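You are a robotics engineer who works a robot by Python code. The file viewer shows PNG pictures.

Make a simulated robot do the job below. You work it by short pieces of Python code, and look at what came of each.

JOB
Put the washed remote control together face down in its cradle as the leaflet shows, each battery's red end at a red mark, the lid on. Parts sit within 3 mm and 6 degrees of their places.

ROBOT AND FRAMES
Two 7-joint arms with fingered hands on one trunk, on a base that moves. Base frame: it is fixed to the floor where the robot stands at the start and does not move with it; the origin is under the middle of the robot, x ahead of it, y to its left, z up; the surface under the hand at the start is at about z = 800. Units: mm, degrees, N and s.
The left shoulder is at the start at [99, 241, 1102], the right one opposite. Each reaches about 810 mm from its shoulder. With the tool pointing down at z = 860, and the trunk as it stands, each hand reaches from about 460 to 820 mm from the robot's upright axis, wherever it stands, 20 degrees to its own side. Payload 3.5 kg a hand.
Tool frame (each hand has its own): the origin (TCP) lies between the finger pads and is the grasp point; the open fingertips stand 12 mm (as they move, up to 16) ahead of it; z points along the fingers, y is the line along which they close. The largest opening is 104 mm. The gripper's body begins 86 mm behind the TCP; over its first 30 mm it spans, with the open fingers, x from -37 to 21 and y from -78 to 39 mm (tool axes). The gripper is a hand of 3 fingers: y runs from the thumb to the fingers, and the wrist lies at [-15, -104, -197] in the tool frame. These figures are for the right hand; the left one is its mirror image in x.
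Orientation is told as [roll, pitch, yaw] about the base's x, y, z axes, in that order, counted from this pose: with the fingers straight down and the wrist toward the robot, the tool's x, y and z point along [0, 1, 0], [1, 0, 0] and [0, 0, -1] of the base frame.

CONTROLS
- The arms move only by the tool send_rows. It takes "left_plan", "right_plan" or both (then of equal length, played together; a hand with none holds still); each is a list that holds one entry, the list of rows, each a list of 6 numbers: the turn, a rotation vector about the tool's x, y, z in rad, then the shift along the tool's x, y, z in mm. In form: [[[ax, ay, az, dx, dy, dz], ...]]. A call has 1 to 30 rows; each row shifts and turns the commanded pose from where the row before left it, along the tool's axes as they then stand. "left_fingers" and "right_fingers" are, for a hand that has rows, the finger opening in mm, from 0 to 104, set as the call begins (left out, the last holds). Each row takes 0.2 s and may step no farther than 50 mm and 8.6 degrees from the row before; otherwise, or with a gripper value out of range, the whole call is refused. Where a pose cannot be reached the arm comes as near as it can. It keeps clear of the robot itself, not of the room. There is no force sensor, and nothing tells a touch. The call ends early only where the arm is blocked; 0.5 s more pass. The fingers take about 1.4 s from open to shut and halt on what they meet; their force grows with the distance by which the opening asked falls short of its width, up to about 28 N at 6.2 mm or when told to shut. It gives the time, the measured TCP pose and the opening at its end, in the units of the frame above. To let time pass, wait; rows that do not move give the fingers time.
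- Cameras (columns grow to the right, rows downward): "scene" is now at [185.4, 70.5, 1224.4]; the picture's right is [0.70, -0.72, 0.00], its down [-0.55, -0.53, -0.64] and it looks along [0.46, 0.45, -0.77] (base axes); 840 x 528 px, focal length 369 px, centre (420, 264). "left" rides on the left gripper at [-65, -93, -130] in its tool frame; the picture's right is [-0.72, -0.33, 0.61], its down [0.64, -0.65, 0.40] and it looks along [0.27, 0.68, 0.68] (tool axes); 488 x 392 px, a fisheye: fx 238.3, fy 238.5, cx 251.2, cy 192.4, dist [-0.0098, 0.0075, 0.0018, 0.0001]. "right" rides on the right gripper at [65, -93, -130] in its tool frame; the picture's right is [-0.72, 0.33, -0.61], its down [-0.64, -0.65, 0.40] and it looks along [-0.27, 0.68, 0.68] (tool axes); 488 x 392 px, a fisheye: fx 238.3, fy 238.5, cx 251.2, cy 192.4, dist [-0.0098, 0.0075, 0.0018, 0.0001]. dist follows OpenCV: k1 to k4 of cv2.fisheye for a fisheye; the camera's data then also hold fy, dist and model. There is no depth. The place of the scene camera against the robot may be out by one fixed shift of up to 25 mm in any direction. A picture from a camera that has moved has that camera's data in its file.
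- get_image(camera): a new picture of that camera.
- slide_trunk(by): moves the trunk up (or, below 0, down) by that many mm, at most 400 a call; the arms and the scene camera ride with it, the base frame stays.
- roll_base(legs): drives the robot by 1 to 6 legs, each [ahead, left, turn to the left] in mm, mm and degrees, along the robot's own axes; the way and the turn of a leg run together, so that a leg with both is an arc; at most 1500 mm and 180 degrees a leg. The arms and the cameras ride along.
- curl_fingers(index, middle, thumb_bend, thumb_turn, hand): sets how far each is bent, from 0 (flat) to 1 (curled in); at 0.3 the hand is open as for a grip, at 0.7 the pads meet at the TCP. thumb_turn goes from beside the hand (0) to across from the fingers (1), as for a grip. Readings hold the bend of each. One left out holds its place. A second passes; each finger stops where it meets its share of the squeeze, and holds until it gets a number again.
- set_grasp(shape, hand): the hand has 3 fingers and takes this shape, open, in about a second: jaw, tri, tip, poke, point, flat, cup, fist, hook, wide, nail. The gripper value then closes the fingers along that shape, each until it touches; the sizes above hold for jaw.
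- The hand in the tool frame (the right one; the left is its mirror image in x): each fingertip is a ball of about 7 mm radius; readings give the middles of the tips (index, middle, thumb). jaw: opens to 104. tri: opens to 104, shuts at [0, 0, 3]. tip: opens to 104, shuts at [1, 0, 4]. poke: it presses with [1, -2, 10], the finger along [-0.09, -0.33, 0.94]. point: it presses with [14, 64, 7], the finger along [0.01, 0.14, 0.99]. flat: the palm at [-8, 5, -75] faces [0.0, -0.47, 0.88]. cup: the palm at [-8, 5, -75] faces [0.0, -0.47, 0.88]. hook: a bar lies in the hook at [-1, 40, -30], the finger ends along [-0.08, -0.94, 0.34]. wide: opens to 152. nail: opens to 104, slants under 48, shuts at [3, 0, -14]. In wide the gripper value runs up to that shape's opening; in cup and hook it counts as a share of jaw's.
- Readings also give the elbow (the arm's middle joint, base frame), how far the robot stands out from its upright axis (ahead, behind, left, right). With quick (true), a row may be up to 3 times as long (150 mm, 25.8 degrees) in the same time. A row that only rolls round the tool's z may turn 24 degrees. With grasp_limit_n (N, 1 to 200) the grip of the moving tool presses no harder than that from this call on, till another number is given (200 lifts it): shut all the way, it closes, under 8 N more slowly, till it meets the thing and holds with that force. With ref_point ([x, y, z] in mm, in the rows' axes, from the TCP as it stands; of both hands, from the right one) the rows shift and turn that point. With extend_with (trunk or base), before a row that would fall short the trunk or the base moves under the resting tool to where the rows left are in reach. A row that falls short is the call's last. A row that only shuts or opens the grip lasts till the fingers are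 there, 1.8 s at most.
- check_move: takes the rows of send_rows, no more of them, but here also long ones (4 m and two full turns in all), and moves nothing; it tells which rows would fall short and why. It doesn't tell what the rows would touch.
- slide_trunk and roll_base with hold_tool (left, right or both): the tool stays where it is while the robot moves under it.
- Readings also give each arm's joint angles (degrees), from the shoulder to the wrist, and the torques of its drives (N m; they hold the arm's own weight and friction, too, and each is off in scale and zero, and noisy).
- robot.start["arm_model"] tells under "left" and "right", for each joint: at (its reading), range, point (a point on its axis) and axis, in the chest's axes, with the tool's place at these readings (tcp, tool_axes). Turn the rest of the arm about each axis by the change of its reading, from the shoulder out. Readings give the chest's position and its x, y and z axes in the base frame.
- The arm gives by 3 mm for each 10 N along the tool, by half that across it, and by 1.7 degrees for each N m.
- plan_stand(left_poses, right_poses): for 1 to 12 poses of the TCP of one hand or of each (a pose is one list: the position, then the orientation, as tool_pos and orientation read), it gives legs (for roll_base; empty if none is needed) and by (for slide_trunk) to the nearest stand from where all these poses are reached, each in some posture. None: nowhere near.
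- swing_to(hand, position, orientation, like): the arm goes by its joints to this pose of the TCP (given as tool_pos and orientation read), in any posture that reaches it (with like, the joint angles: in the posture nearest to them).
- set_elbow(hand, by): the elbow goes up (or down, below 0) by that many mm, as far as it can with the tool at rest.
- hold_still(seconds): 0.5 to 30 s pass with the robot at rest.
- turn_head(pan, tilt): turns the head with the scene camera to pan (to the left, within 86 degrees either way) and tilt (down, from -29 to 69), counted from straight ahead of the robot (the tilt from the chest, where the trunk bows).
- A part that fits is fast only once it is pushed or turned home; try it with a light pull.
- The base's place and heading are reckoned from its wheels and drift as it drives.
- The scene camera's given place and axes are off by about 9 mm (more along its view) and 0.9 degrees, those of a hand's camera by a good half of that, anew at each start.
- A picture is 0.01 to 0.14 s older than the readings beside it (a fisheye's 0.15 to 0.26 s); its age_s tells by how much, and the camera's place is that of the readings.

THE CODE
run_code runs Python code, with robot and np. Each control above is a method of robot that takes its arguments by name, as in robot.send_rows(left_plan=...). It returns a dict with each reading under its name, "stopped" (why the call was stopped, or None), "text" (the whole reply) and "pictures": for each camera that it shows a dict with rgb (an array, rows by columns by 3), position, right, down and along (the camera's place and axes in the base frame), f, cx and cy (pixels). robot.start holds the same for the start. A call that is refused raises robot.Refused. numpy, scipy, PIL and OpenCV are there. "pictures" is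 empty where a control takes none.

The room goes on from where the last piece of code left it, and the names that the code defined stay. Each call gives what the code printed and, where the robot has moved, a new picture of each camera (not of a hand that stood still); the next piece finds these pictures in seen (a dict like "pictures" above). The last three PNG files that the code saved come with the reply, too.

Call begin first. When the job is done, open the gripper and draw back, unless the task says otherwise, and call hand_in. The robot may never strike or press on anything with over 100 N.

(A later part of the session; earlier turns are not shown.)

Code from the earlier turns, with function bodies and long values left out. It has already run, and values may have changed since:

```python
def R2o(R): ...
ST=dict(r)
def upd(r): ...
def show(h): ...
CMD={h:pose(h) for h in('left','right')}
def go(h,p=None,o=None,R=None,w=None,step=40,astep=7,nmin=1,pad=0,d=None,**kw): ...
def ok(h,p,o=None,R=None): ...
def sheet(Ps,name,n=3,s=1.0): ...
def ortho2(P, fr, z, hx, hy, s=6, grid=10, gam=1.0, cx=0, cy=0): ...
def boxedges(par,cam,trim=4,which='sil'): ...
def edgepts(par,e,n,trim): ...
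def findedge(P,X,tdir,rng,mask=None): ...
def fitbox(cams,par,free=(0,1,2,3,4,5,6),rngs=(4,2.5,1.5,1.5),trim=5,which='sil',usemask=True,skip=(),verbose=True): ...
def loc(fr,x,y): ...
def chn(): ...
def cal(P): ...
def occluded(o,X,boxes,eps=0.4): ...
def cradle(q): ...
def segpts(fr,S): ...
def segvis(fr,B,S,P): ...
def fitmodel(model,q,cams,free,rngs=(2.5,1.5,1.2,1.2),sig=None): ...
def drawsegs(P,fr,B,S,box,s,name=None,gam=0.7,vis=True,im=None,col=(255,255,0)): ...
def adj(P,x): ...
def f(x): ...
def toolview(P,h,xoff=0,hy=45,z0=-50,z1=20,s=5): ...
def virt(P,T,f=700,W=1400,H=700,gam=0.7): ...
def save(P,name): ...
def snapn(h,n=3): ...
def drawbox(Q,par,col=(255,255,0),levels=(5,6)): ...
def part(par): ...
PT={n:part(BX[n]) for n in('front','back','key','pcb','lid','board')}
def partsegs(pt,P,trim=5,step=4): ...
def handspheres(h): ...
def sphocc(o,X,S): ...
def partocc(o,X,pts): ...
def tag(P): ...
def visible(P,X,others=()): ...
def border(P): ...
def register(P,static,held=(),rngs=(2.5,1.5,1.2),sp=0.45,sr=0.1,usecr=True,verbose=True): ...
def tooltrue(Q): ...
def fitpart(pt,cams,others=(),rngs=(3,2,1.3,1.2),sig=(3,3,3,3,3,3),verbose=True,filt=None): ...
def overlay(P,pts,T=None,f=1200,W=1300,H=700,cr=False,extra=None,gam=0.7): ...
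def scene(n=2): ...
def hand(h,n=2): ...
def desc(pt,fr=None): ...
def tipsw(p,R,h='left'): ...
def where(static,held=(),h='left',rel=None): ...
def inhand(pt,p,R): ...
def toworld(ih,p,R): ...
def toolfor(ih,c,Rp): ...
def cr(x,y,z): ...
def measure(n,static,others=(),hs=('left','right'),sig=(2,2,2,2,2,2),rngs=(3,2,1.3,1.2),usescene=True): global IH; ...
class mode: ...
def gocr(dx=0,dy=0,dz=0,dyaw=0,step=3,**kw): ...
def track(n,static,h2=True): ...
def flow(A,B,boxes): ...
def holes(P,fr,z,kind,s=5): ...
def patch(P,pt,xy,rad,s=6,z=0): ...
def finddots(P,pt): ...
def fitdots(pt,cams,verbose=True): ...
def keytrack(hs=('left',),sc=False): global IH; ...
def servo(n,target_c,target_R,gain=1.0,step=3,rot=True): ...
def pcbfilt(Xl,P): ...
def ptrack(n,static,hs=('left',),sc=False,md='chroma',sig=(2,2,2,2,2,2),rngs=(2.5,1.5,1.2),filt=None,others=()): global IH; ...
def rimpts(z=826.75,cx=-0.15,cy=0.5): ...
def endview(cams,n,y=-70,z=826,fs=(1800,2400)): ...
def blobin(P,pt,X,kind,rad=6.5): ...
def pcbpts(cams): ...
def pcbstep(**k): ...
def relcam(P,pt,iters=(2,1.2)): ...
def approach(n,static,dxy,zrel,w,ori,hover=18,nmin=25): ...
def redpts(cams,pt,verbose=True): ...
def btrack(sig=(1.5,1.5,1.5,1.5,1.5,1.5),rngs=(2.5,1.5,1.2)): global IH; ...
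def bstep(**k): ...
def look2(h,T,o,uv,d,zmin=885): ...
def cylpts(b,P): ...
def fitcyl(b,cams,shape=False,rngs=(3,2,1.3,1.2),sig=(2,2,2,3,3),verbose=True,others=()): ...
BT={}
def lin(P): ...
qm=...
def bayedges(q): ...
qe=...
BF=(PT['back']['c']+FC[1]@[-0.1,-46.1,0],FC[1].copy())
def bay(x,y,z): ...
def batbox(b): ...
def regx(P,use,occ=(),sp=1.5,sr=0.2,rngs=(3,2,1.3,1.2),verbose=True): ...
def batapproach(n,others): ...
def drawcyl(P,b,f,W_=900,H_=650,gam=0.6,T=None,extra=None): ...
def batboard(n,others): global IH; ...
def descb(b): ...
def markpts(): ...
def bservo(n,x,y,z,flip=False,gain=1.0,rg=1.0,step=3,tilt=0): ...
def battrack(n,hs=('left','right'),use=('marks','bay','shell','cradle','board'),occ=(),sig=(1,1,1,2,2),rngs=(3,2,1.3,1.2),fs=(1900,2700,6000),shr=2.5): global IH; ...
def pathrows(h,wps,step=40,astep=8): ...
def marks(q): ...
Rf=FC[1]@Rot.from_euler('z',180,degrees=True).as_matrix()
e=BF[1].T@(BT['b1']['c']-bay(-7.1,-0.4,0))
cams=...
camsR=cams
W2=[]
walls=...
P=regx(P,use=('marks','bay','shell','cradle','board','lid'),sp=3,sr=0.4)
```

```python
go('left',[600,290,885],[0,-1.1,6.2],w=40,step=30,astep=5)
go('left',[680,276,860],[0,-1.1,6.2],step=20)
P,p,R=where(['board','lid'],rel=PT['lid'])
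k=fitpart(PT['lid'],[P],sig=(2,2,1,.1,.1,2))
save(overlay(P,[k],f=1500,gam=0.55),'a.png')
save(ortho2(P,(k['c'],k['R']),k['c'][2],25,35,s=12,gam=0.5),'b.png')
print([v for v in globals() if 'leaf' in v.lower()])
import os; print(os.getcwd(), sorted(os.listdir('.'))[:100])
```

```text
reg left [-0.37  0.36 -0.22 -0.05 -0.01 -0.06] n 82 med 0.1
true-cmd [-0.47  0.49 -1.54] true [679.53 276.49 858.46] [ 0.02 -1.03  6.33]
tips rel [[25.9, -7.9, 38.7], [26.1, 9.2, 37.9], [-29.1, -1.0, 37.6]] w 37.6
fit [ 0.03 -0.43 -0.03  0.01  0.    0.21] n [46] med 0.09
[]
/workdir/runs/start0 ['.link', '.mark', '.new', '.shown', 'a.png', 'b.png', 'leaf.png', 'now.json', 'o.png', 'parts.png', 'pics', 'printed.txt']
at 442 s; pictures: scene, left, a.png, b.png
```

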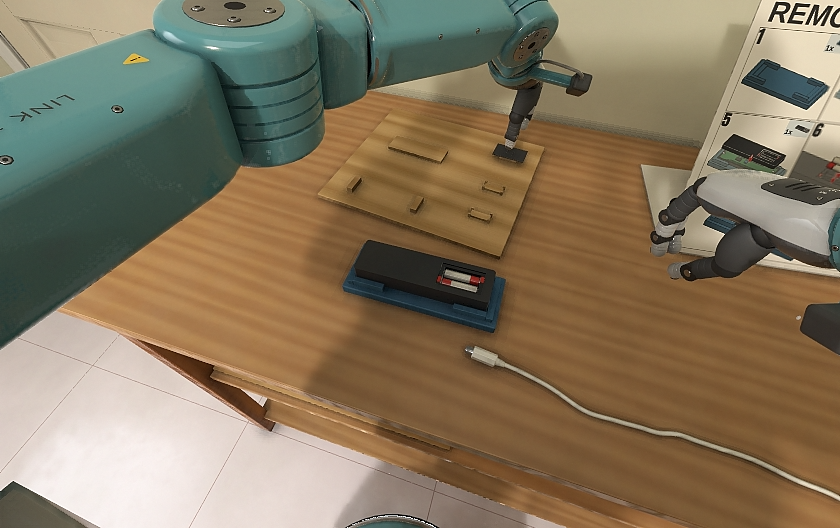

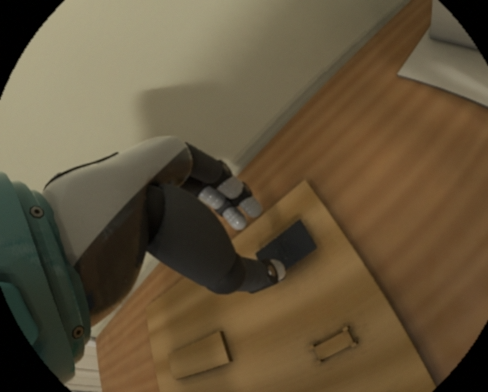

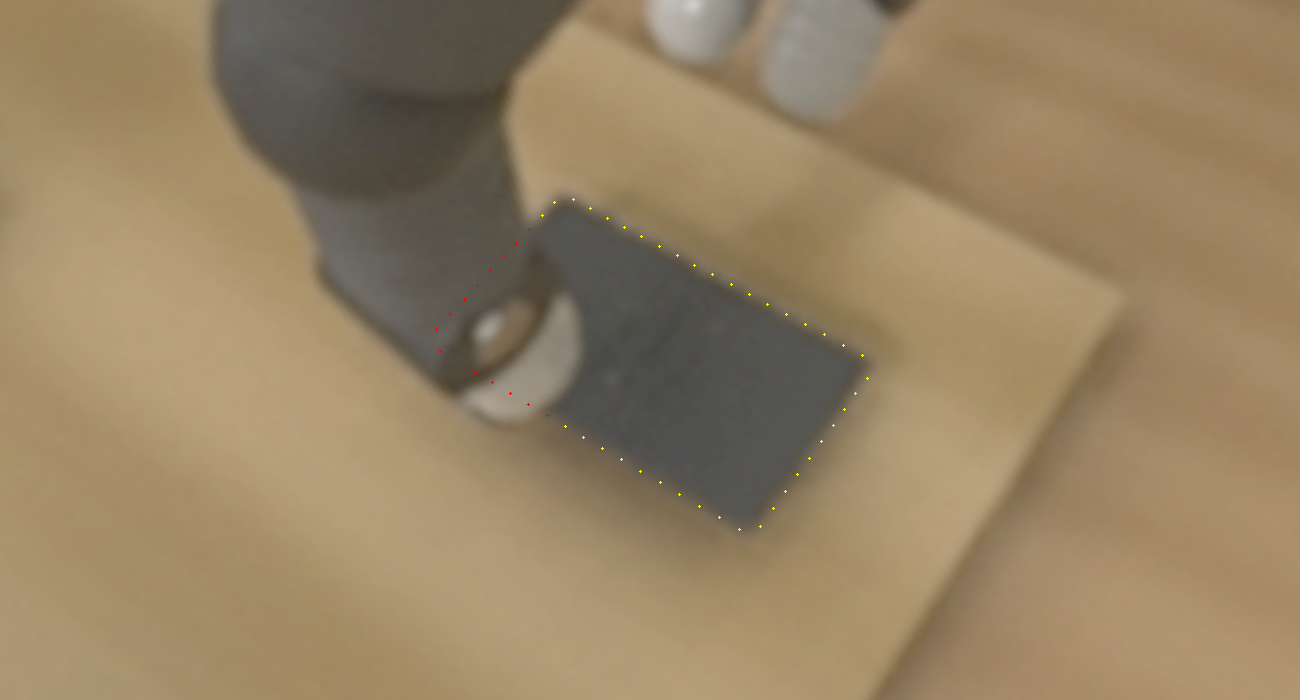

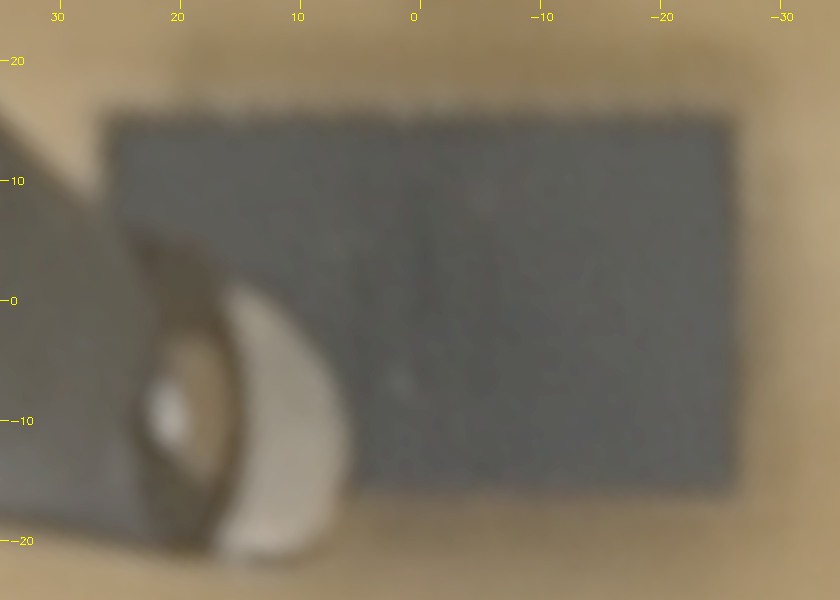

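View /workdir/runs/start0/leaf.png

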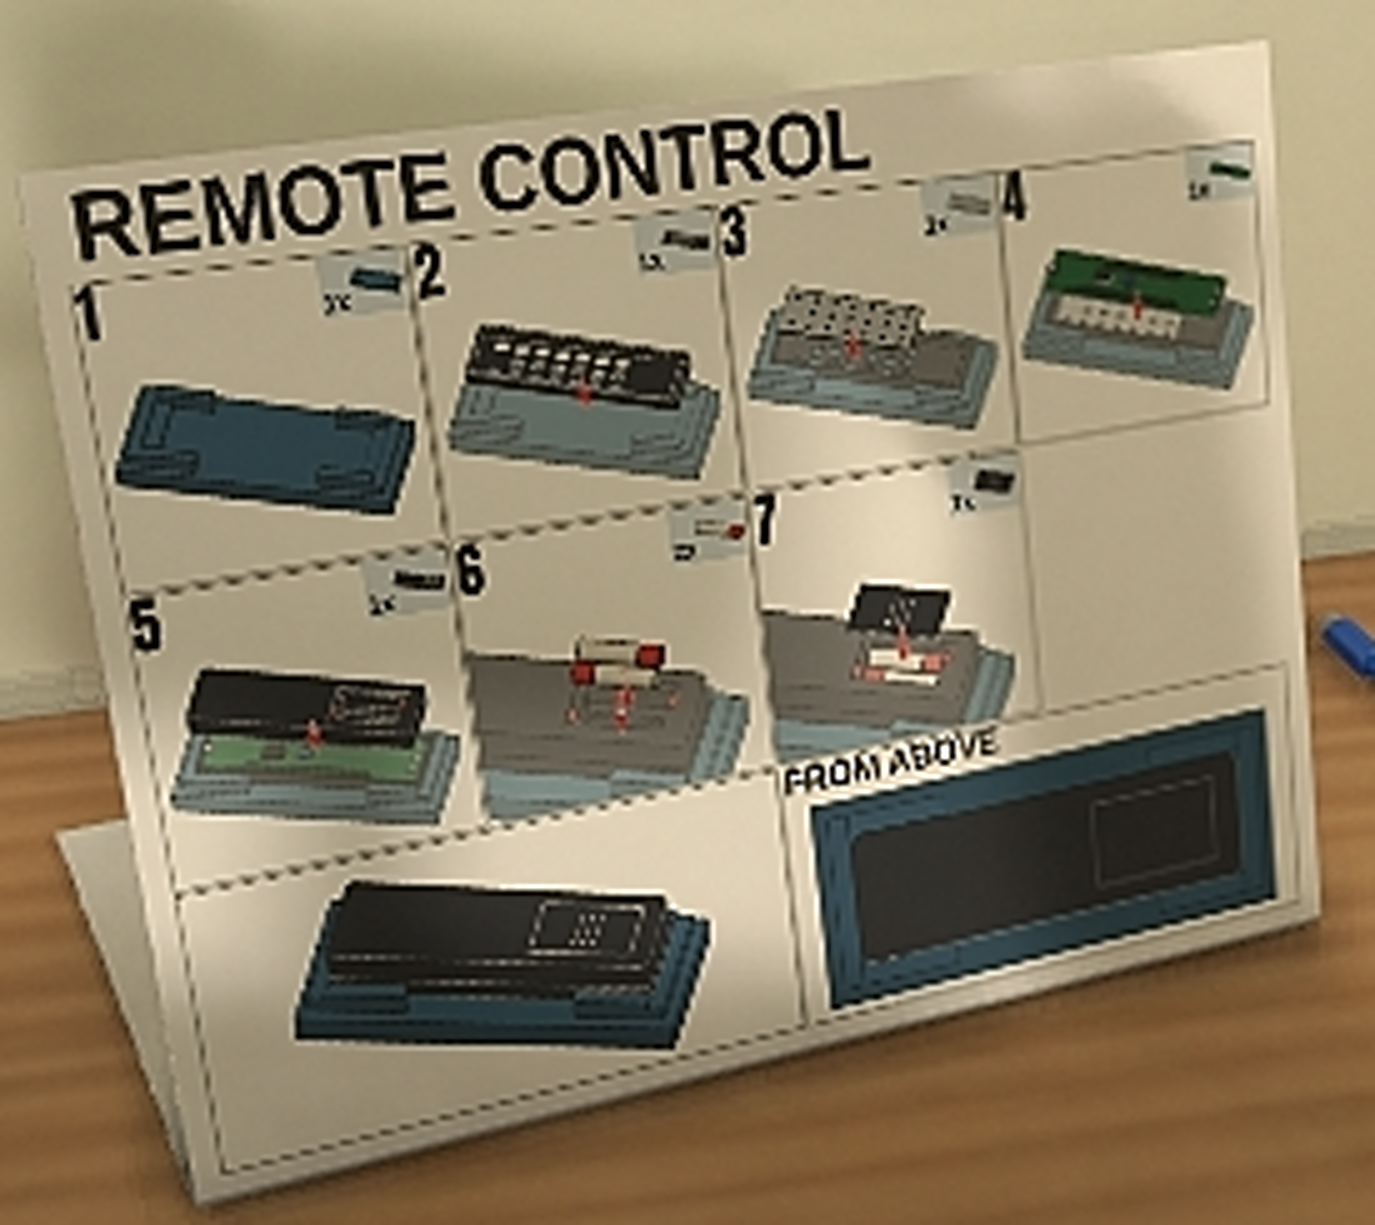

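```python
PT['lid']=k
pt=PT['lid']; gp=pt['c']+pt['R']@[1.2,-1.5,0]; off=p-CMD['left'][0]
go('left',[gp[0]-off[0],gp[1]-off[1],gp[2]+3+12-off[2]],step=8)
P,p,R=where(['board','lid'],rel=PT['lid']); off=p-CMD['left'][0]
go('left',[gp[0]-off[0],gp[1]-off[1],gp[2]+3+3-off[2]],step=4)
P,p,R=where(['board','lid'],rel=PT['lid']); off=p-CMD['left'][0]
k=fitpart(PT['lid'],[P],sig=(2,2,1,.1,.1,2)); print('tcp rel part',k['R'].T@(p-k['c']))
save(overlay(P,[k],f=1500,gam=0.55),'a.png')
S=scene(); save(overlay(S,[k],f=3000,gam=0.6),'b.png')
print(ST['left_tool_pos'] if 'left_tool_pos' in ST else list(ST.keys()), CMD['left'][0])
```

```text
reg left [-0.35  0.2  -0.12 -0.03  0.03 -0.03] n 60 med 0.08
true-cmd [ 0.33  1.19 -0.91] true [682.47 277.21 831.97] [ 0.03 -0.97  6.32]
tips rel [[28.8, -7.1, 12.2], [29.1, 9.9, 11.4], [-26.2, -0.1, 11.2]] w 37.6
reg left [-0.24  0.03 -0.18 -0.04  0.07 -0.03] n 51 med 0.09
true-cmd [ 0.06  0.47 -0.68] true [681.4  275.79 822.57] [ 0.01 -0.96  6.33]
tips rel [[27.6, -8.4, 2.8], [27.9, 8.7, 2.0], [-27.4, -1.4, 1.8]] w 37.6
fit [ 0.09 -0.22 -0.08  0.   -0.   -0.06] n [26] med 0.11
tcp rel part [ 0.76 -1.96  6.31]
[681.9, 276.0, 823.5] [681.34 275.32 823.25]
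at 445 s; pictures: scene, left, a.png, b.png
```

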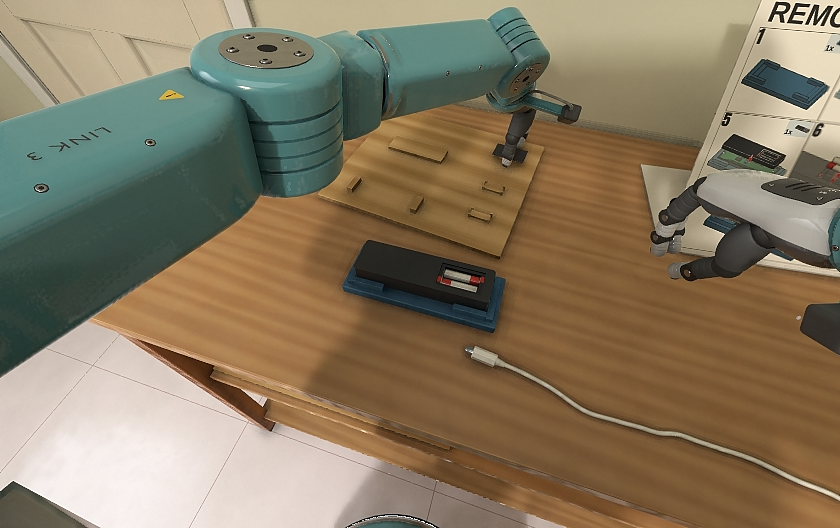

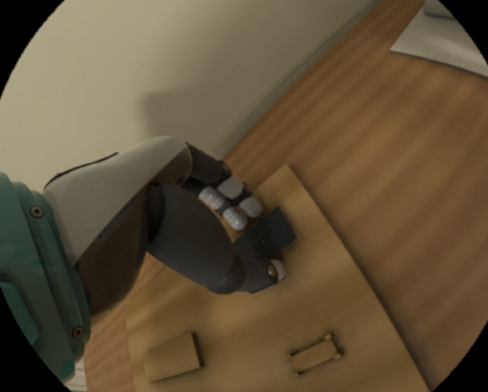

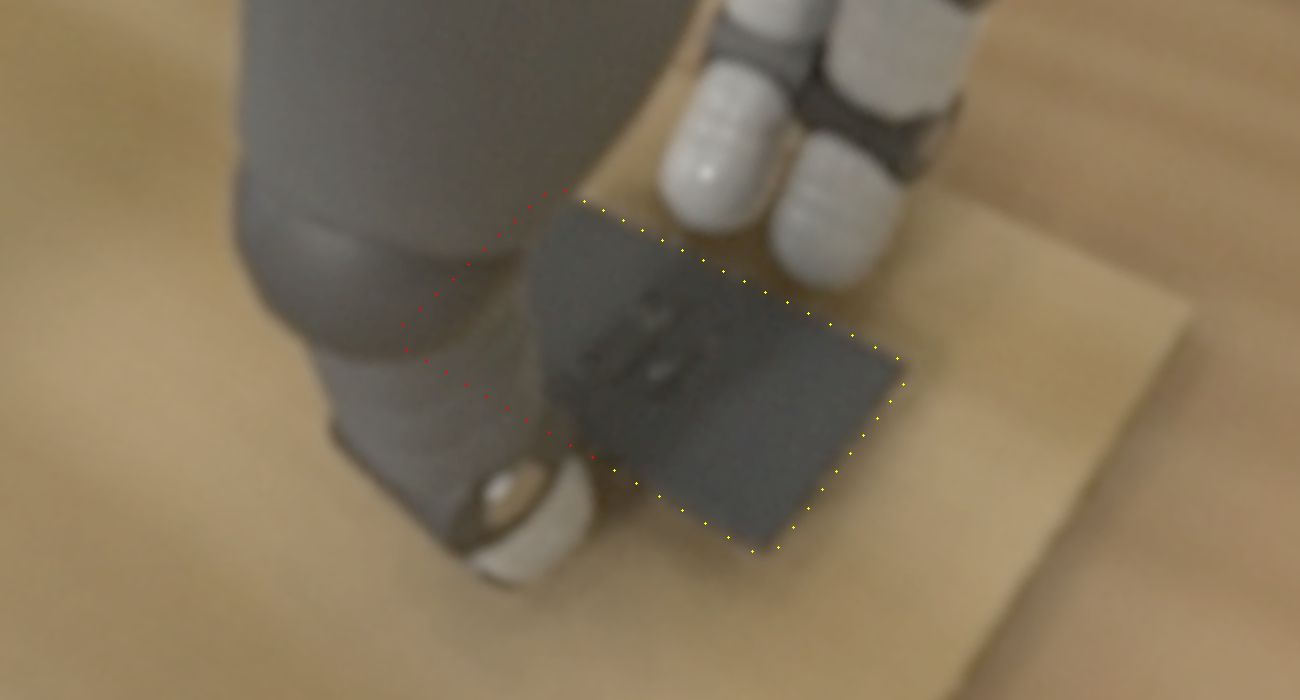

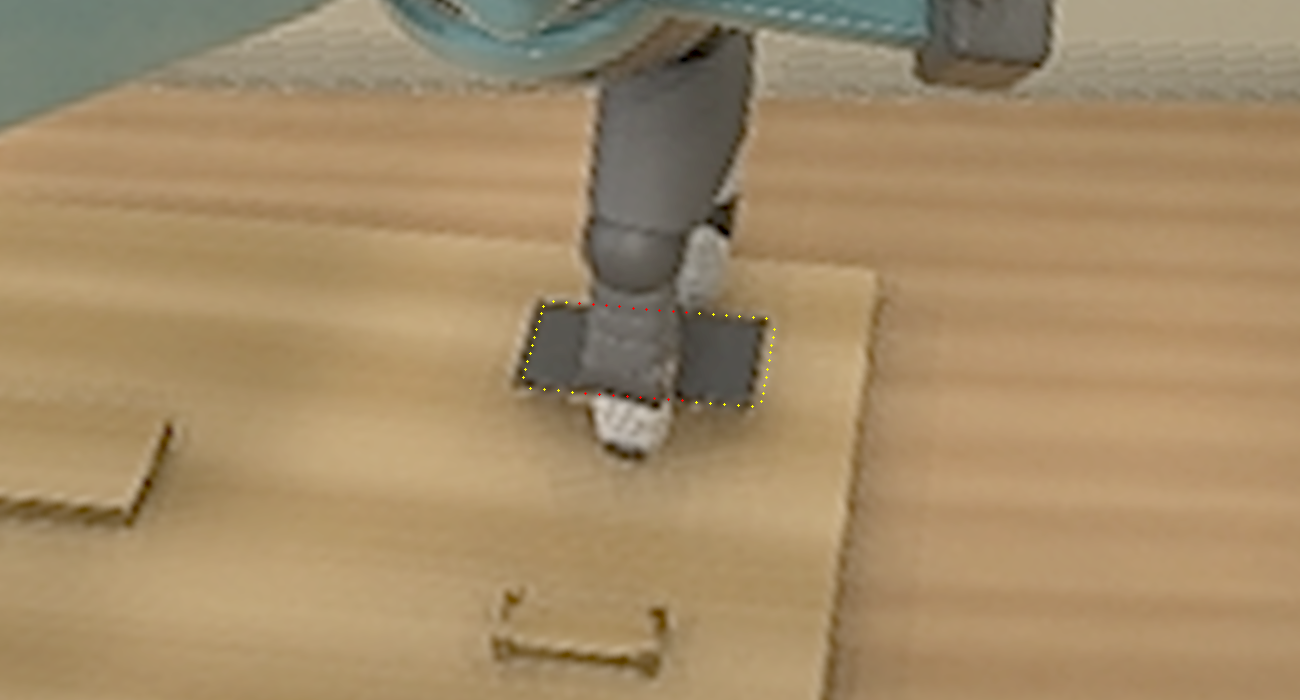

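```python
PT['lid']=k
go('left',d=[0,0,-2.4],step=3)
P,p,R=where(['board','lid'],rel=PT['lid'])
go('left',w=0,grasp_limit_n=4,pad=4)
print(ST['left_width'])
robot.hold_still(seconds=0.5)
P,p,R=where(['board'],['lid'],rel=PT['lid'])
k=fitpart(PT['lid'],[P],sig=(2,2,1,1,1,2)); print('tcp rel part',k['R'].T@(p-k['c']))
save(overlay(P,[k],f=1500,gam=0.55),'a.png')
S=scene(); save(overlay(S,[k],f=3000,gam=0.6),'b.png')
```

```text
reg left [-0.2   0.59 -0.06  0.03  0.02 -0.05] n 48 med 0.09
true-cmd [ 0.39  1.01 -0.8 ] true [681.73 276.33 820.05] [ 0.1  -0.95  6.32]
tips rel [[27.9, -7.7, 0.3], [28.1, 9.4, -0.5], [-27.4, -0.5, 1.0]] w 40.6
28.0
reg left [-0.15  0.52 -0.17  0.    0.04 -0.04] n 34 med 0.09
true-cmd [ 0.44  0.88 -0.83] true [681.78 276.2  820.02] [ 0.07 -0.96  6.33]
tips rel [[21.5, -7.7, -0.1], [21.0, 9.6, 0.6], [-22.0, -0.9, 0.3]] w 28.0
fit [ 0.11  0.43 -0.15  0.37  0.15  1.29] n [21] med 0.11
tcp rel part [ 1.03 -2.02  3.92]
at 449 s; pictures: scene, left, a.png, b.png
```

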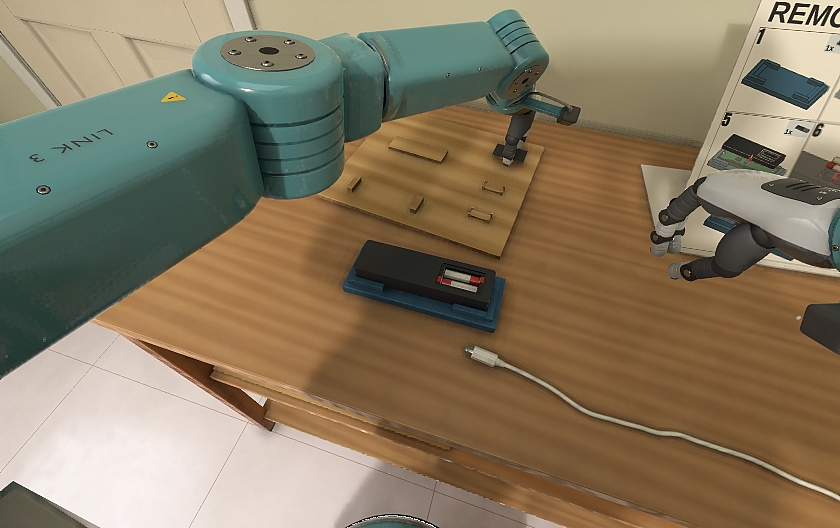

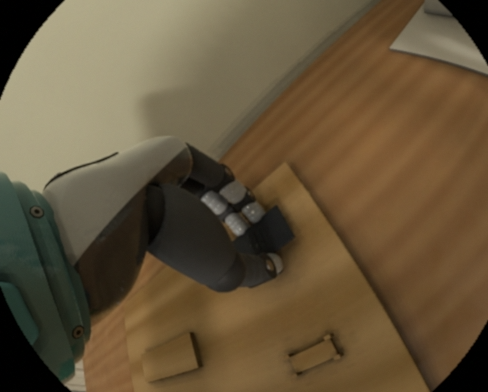

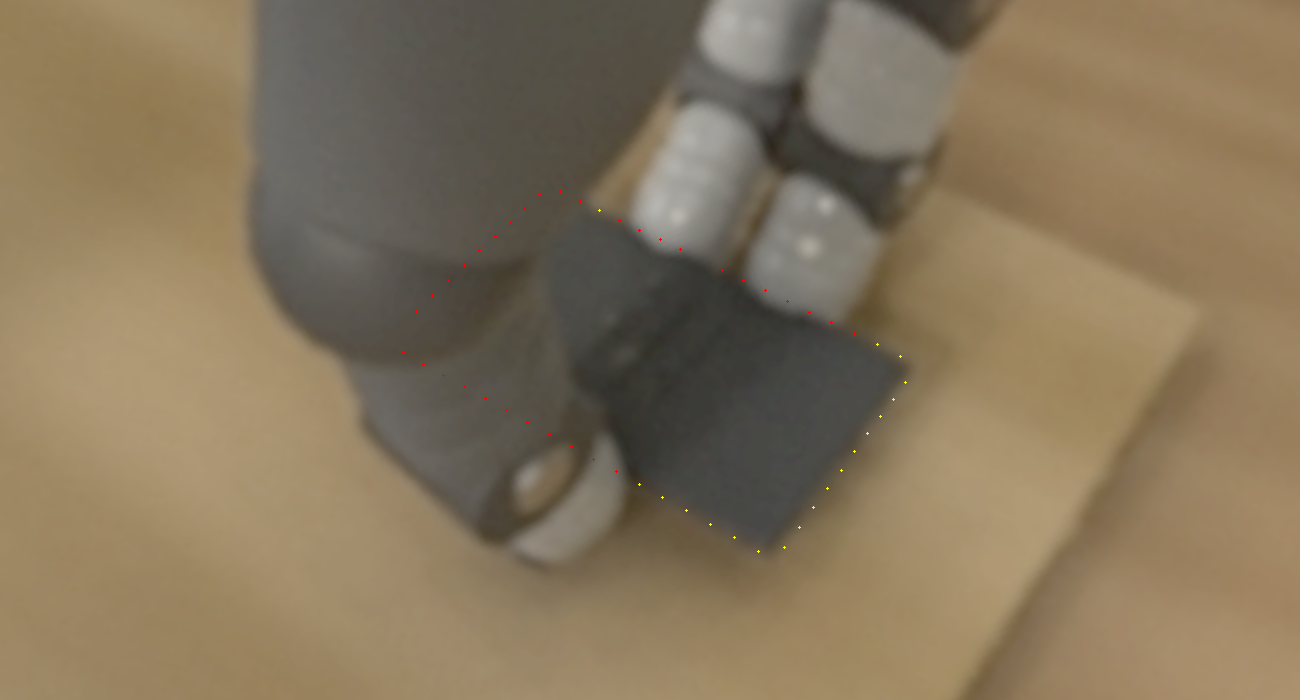

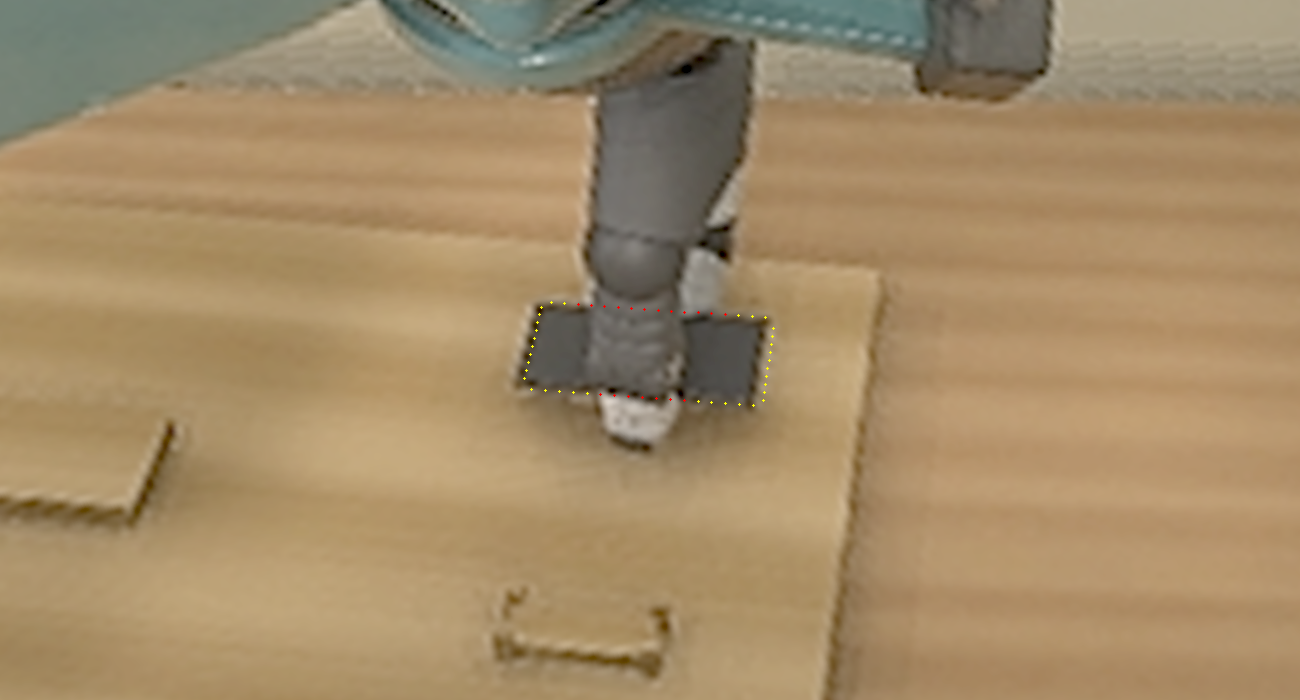

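```python
PT['lid']=k; IH=inhand(k,p,R)
go('left',d=[0,0,5],step=2.5)
cams=ptrack('lid',['board'],md='rgb',sig=(1.5,1.5,1,2,2,2))
go('left',d=[0,0,20],step=6)
cams=ptrack('lid',['board'],md='rgb',sig=(1.5,1.5,1,2,2,2),sc=True)
save(overlay(cams[0],[PT['lid']],f=1500,gam=0.55),'a.png')
save(overlay(cams[1],[PT['lid']],f=3000,gam=0.6),'b.png')
```

```text
fit [-0.01  0.29  0.02  0.01  0.06 -0.03] n [22] med 0.1
t 449.8 off [ 0.53  0.75 -1.17] lid (array([294.65, -62.13, 820.79]), array([ 0.4 ,  0.19, -5.32])) ih [ 2.31 -1.17  3.86] [0.36 1.18 1.34] w 28.0
fit [ 0.15  0.02 -0.12 -0.13  0.6   0.23] n [20, 39] med 0.06
t 451.5 off [ 0.69  0.82 -1.06] lid (array([294.96, -62.08, 840.78]), array([ 0.29,  0.77, -5.08])) ih [ 2.33 -1.03  3.99] [0.23 1.77 1.57] w 28.0
at 452 s; pictures: scene, left, a.png, b.png
```

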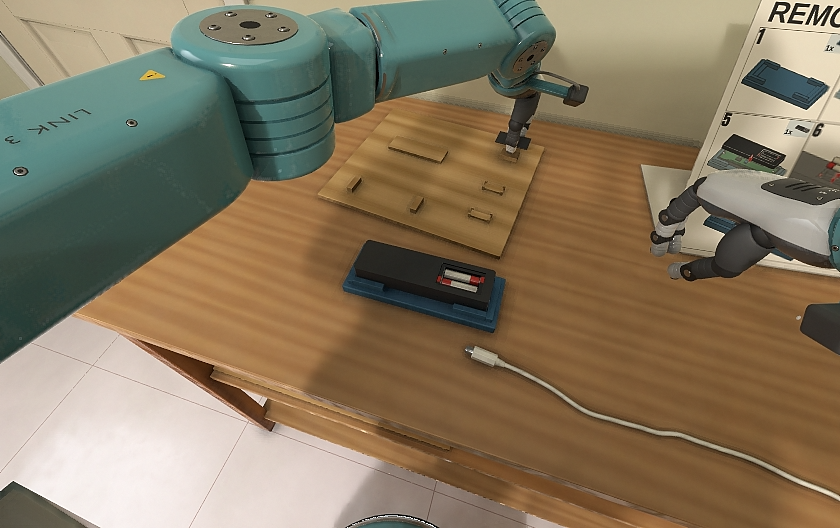

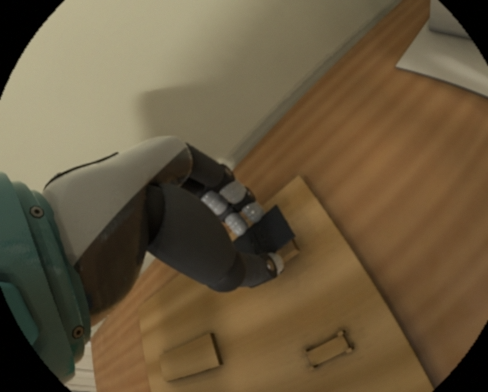

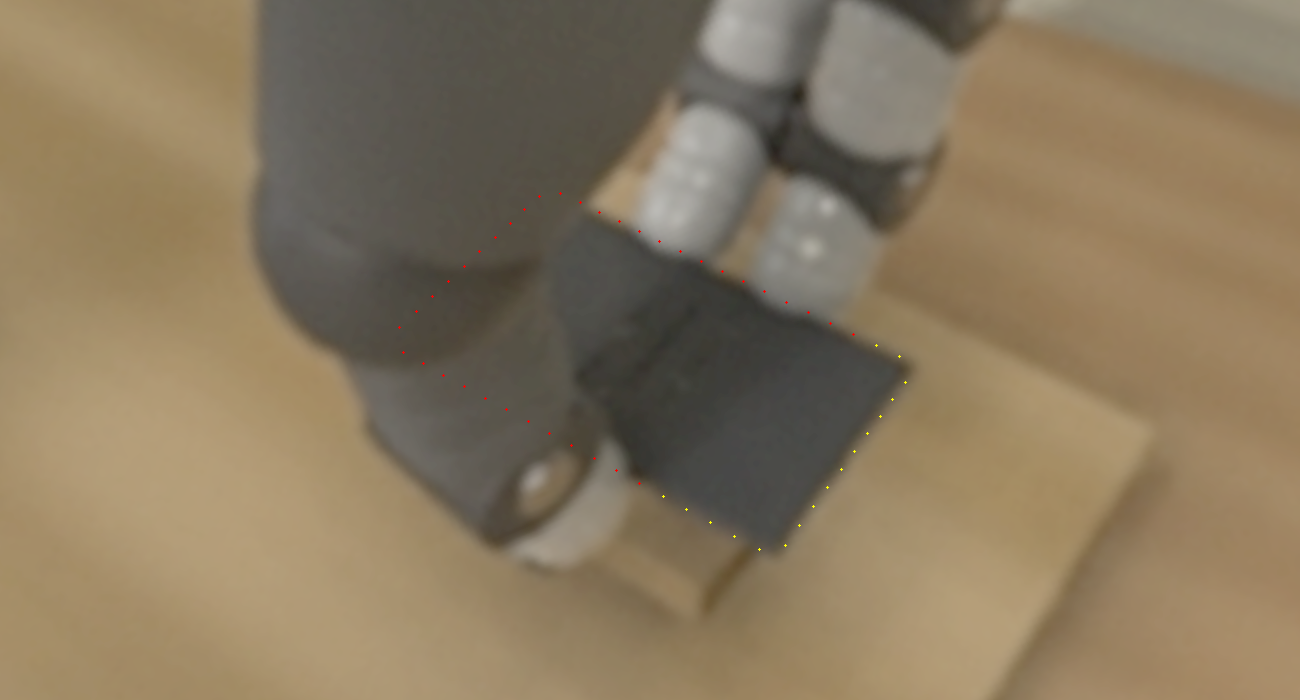

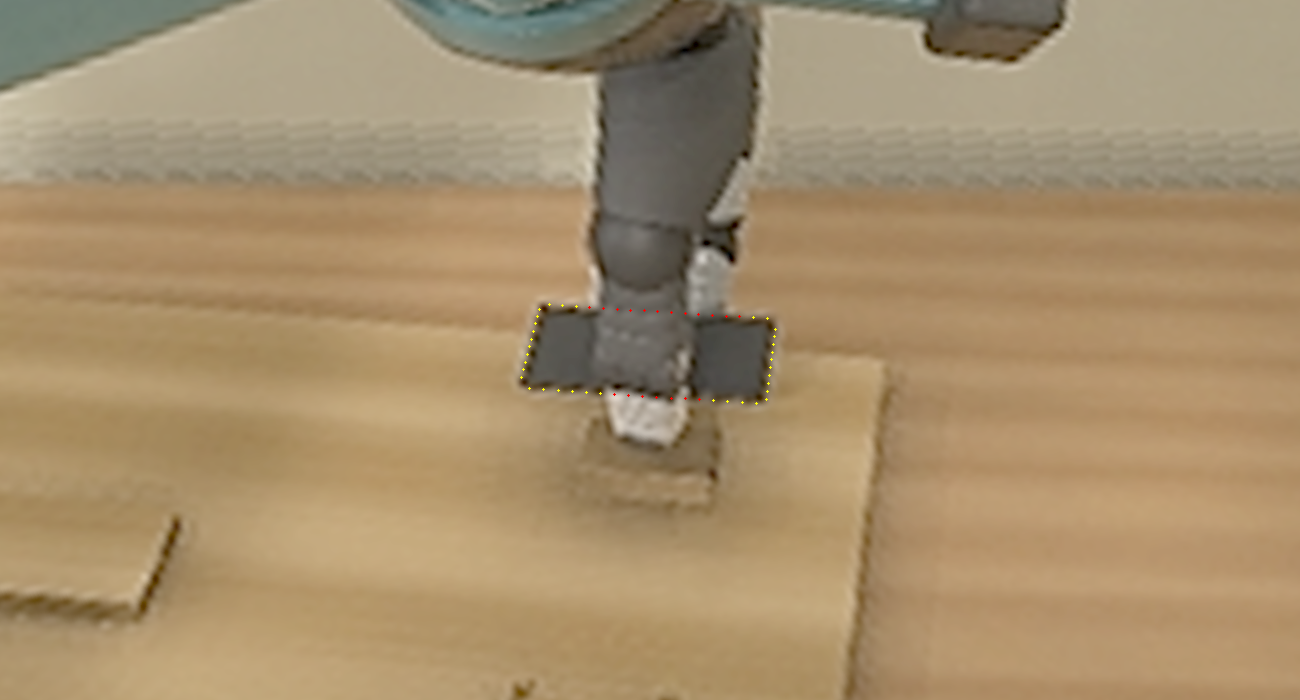

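```python
print(BF, bay(0,0,0))
c=bay(65,0,25); pT,RT=toolfor(IH,c,BF[1]); print(pT,R2o(RT))
go('left',d=[0,0,28],step=10)
assert ok('left',pT,R=RT)
go('left',pT,R=RT,step=18,astep=3)
assert ok('right',[520,110,890],[0,-15,57])
go('right',[520,110,890],[0,-15,57],step=25,astep=5)
PT['lid']=toworld(IH,*CMD['left'])
U=('marks','bay','shell','cradle','board')
PL=regx(hand('left'),U,occ=[PT['lid']]); PR=regx(hand('right'),U,occ=[PT['lid']]); PS=regx(scene(),U,occ=[PT['lid']],sp=3,sr=0.4,rngs=(4,3,2,1.3,1.2))
p,R=tooltrue(PL); print(p-CMD['left'][0])
k=fitpart(toworld(IH,p,R),[PL,PR,PS],sig=(1.5,1.5,1.5,2,2,2))
print(desc(k,BF))
save(overlay(PL,[k],f=1500,gam=0.55,H=500),'a.png'); save(overlay(PR,[k],f=1800,gam=0.55,H=500),'b.png'); save(overlay(PS,[k],f=3000,gam=0.6,H=500),'c.png')
```

```text
(array([389.6 , 228.09, 841.4 ]), array([[ 0.97, -0.22,  0.  ],
       [ 0.22,  0.97,  0.  ],
       [ 0.  ,  0.  ,  1.  ]])) [389.6  228.09 841.4 ]
[454.29 240.61 870.43] [-0.18 -1.78 11.43]
regx left [ 0.69 -0.76 -1.61  0.34  0.1  -0.21] [18, 8, 16, 60, 61] med 0.33
regx right [-0.5   2.21 -8.7   1.02  0.06 -0.19] [12, 0, 53, 41, 41] med 0.47
regx scene [ 2.19 -1.3  -4.64  0.17  0.04 -0.04] [18, 12, 63, 48, 49] med 0.32
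[ 1.2  -0.81 -1.98]
fit [ 0.15  0.38 -0.54 -0.36 -0.04 -1.  ] n [22, 21, 36] med 0.06
(array([66.12, -0.65, 22.5 ]), array([ 0.  ,  0.18, -1.19]))
at 458 s; pictures: scene, right, left, a.png, b.png, c.png
```

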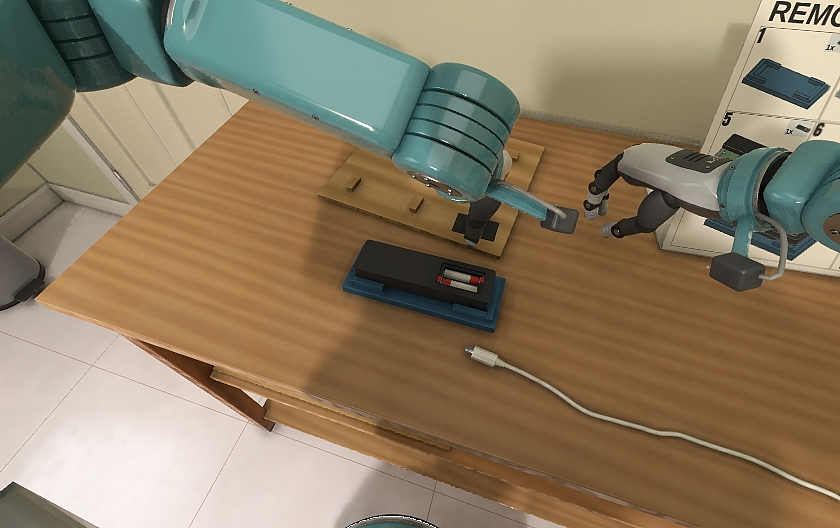

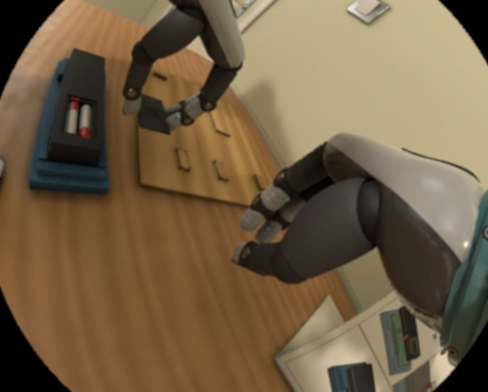

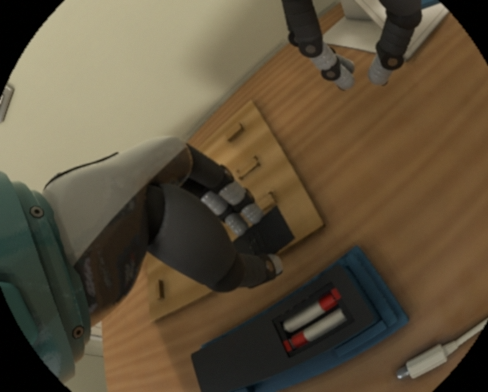

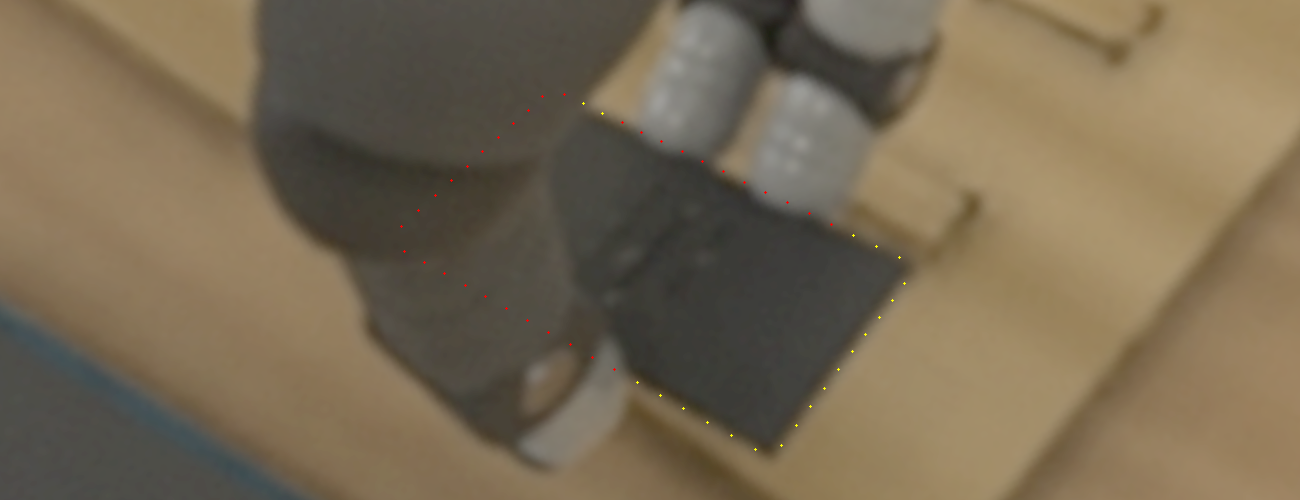

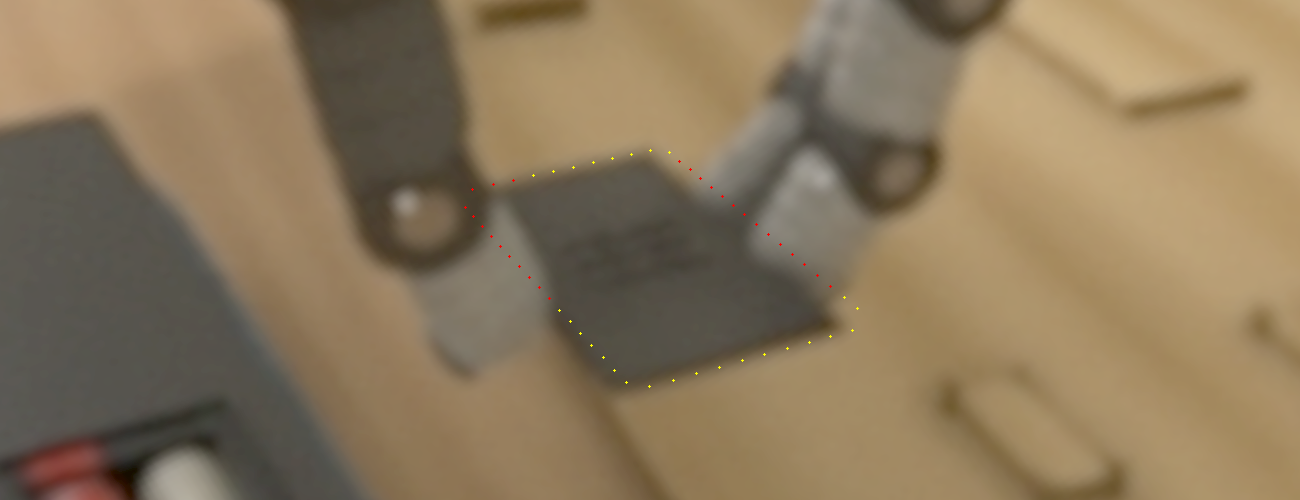

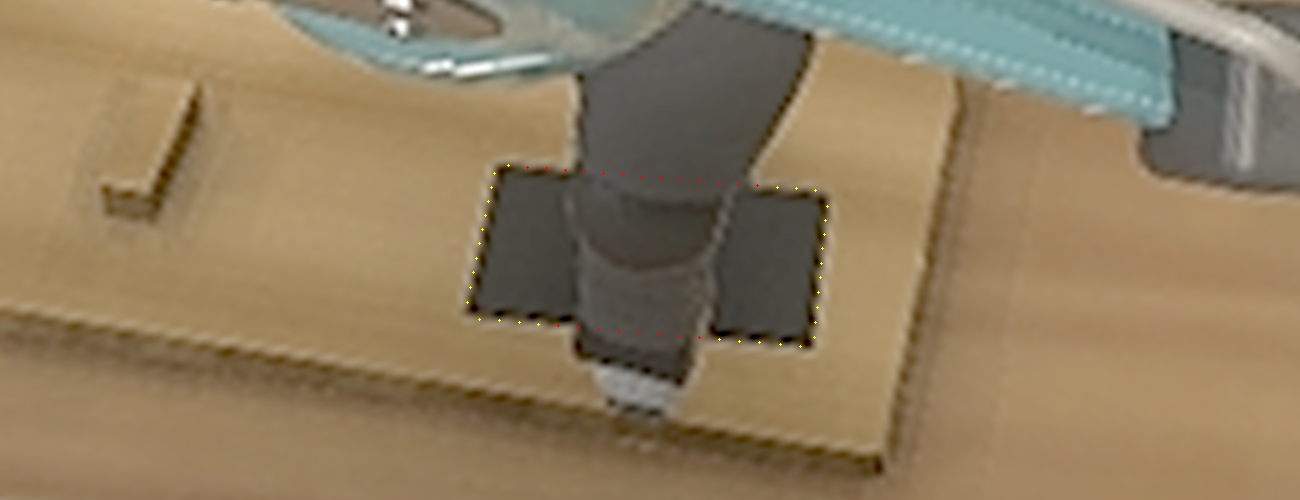

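```python
def rect(hx,hy,z,st=2.):
    xs=np.arange(-hx,hx+.01,2*hx/round(2*hx/st)); ys=np.arange(-hy,hy+.01,2*hy/round(2*hy/st))
    return [bay(x,s*hy,z) for x in xs for s in(-1,1)]+[bay(s*hx,y,z) for y in ys for s in(-1,1)]
print(qe,qm, PT['back'])
PR0=hand('right',3)
for kw in (dict(sp=1.5,sr=0.2),dict(sp=1.5,sr=0.2,rngs=(5,3,2,1.3,1.2)),dict(sp=1,sr=0.1)):
    PR=regx(PR0,('marks','bay','shell','cradle'),occ=[PT['lid']],**kw)
PR=regx(PR0,U,occ=[PT['lid']],rngs=(5,3,2,1.3,1.2))
save(overlay(PR,[PT['back'],k,PT['board']],T=bay(30,0,0),f=1100,gam=0.5,cr=True,extra=rect(16.5,27.6,0)),'a.png')
save(overlay(PL,[PT['back']],T=bay(0,0,0),f=1500,gam=0.45,cr=True,extra=rect(16.5,27.6,0)),'b.png')
save(overlay(PS,[PT['back']],T=bay(0,0,0),f=3500,gam=0.45,cr=True,extra=rect(16.5,27.6,0)),'c.png')
```

```text
[ -0.13 -46.    -0.    -1.8   12.48  22.75  -8.05   1.69   0.     0.  ] [ -0.11 -46.13  -0.06  -1.83   2.84  11.31  23.07  27.37] {'c': array([379.33, 273.03, 841.4 ]), 'R': array([[ 0.97, -0.22,  0.  ],
       [ 0.22,  0.97,  0.  ],
       [ 0.  ,  0.  ,  1.  ]]), 'W': np.float64(47.73536134297966), 'L': np.float64(169.62794056208187), 'H': np.float64(14.95390761192732)}
regx right [  0.24   3.13 -10.13   1.19   0.12  -0.03] [11, 0, 53, 38] med 0.58
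regx right [  1.08  -3.39 -13.51   2.15   0.01   0.03] [7, 0, 53, 46] med 0.64
regx right [  0.08   3.09 -10.17   1.21   0.03  -0.02] [11, 0, 53, 39] med 0.61
regx right [-0.85  2.41 -8.81  1.02  0.04 -0.31] [11, 0, 53, 42, 40] med 0.43
at 458 s; pictures: scene, a.png, b.png, c.png
```

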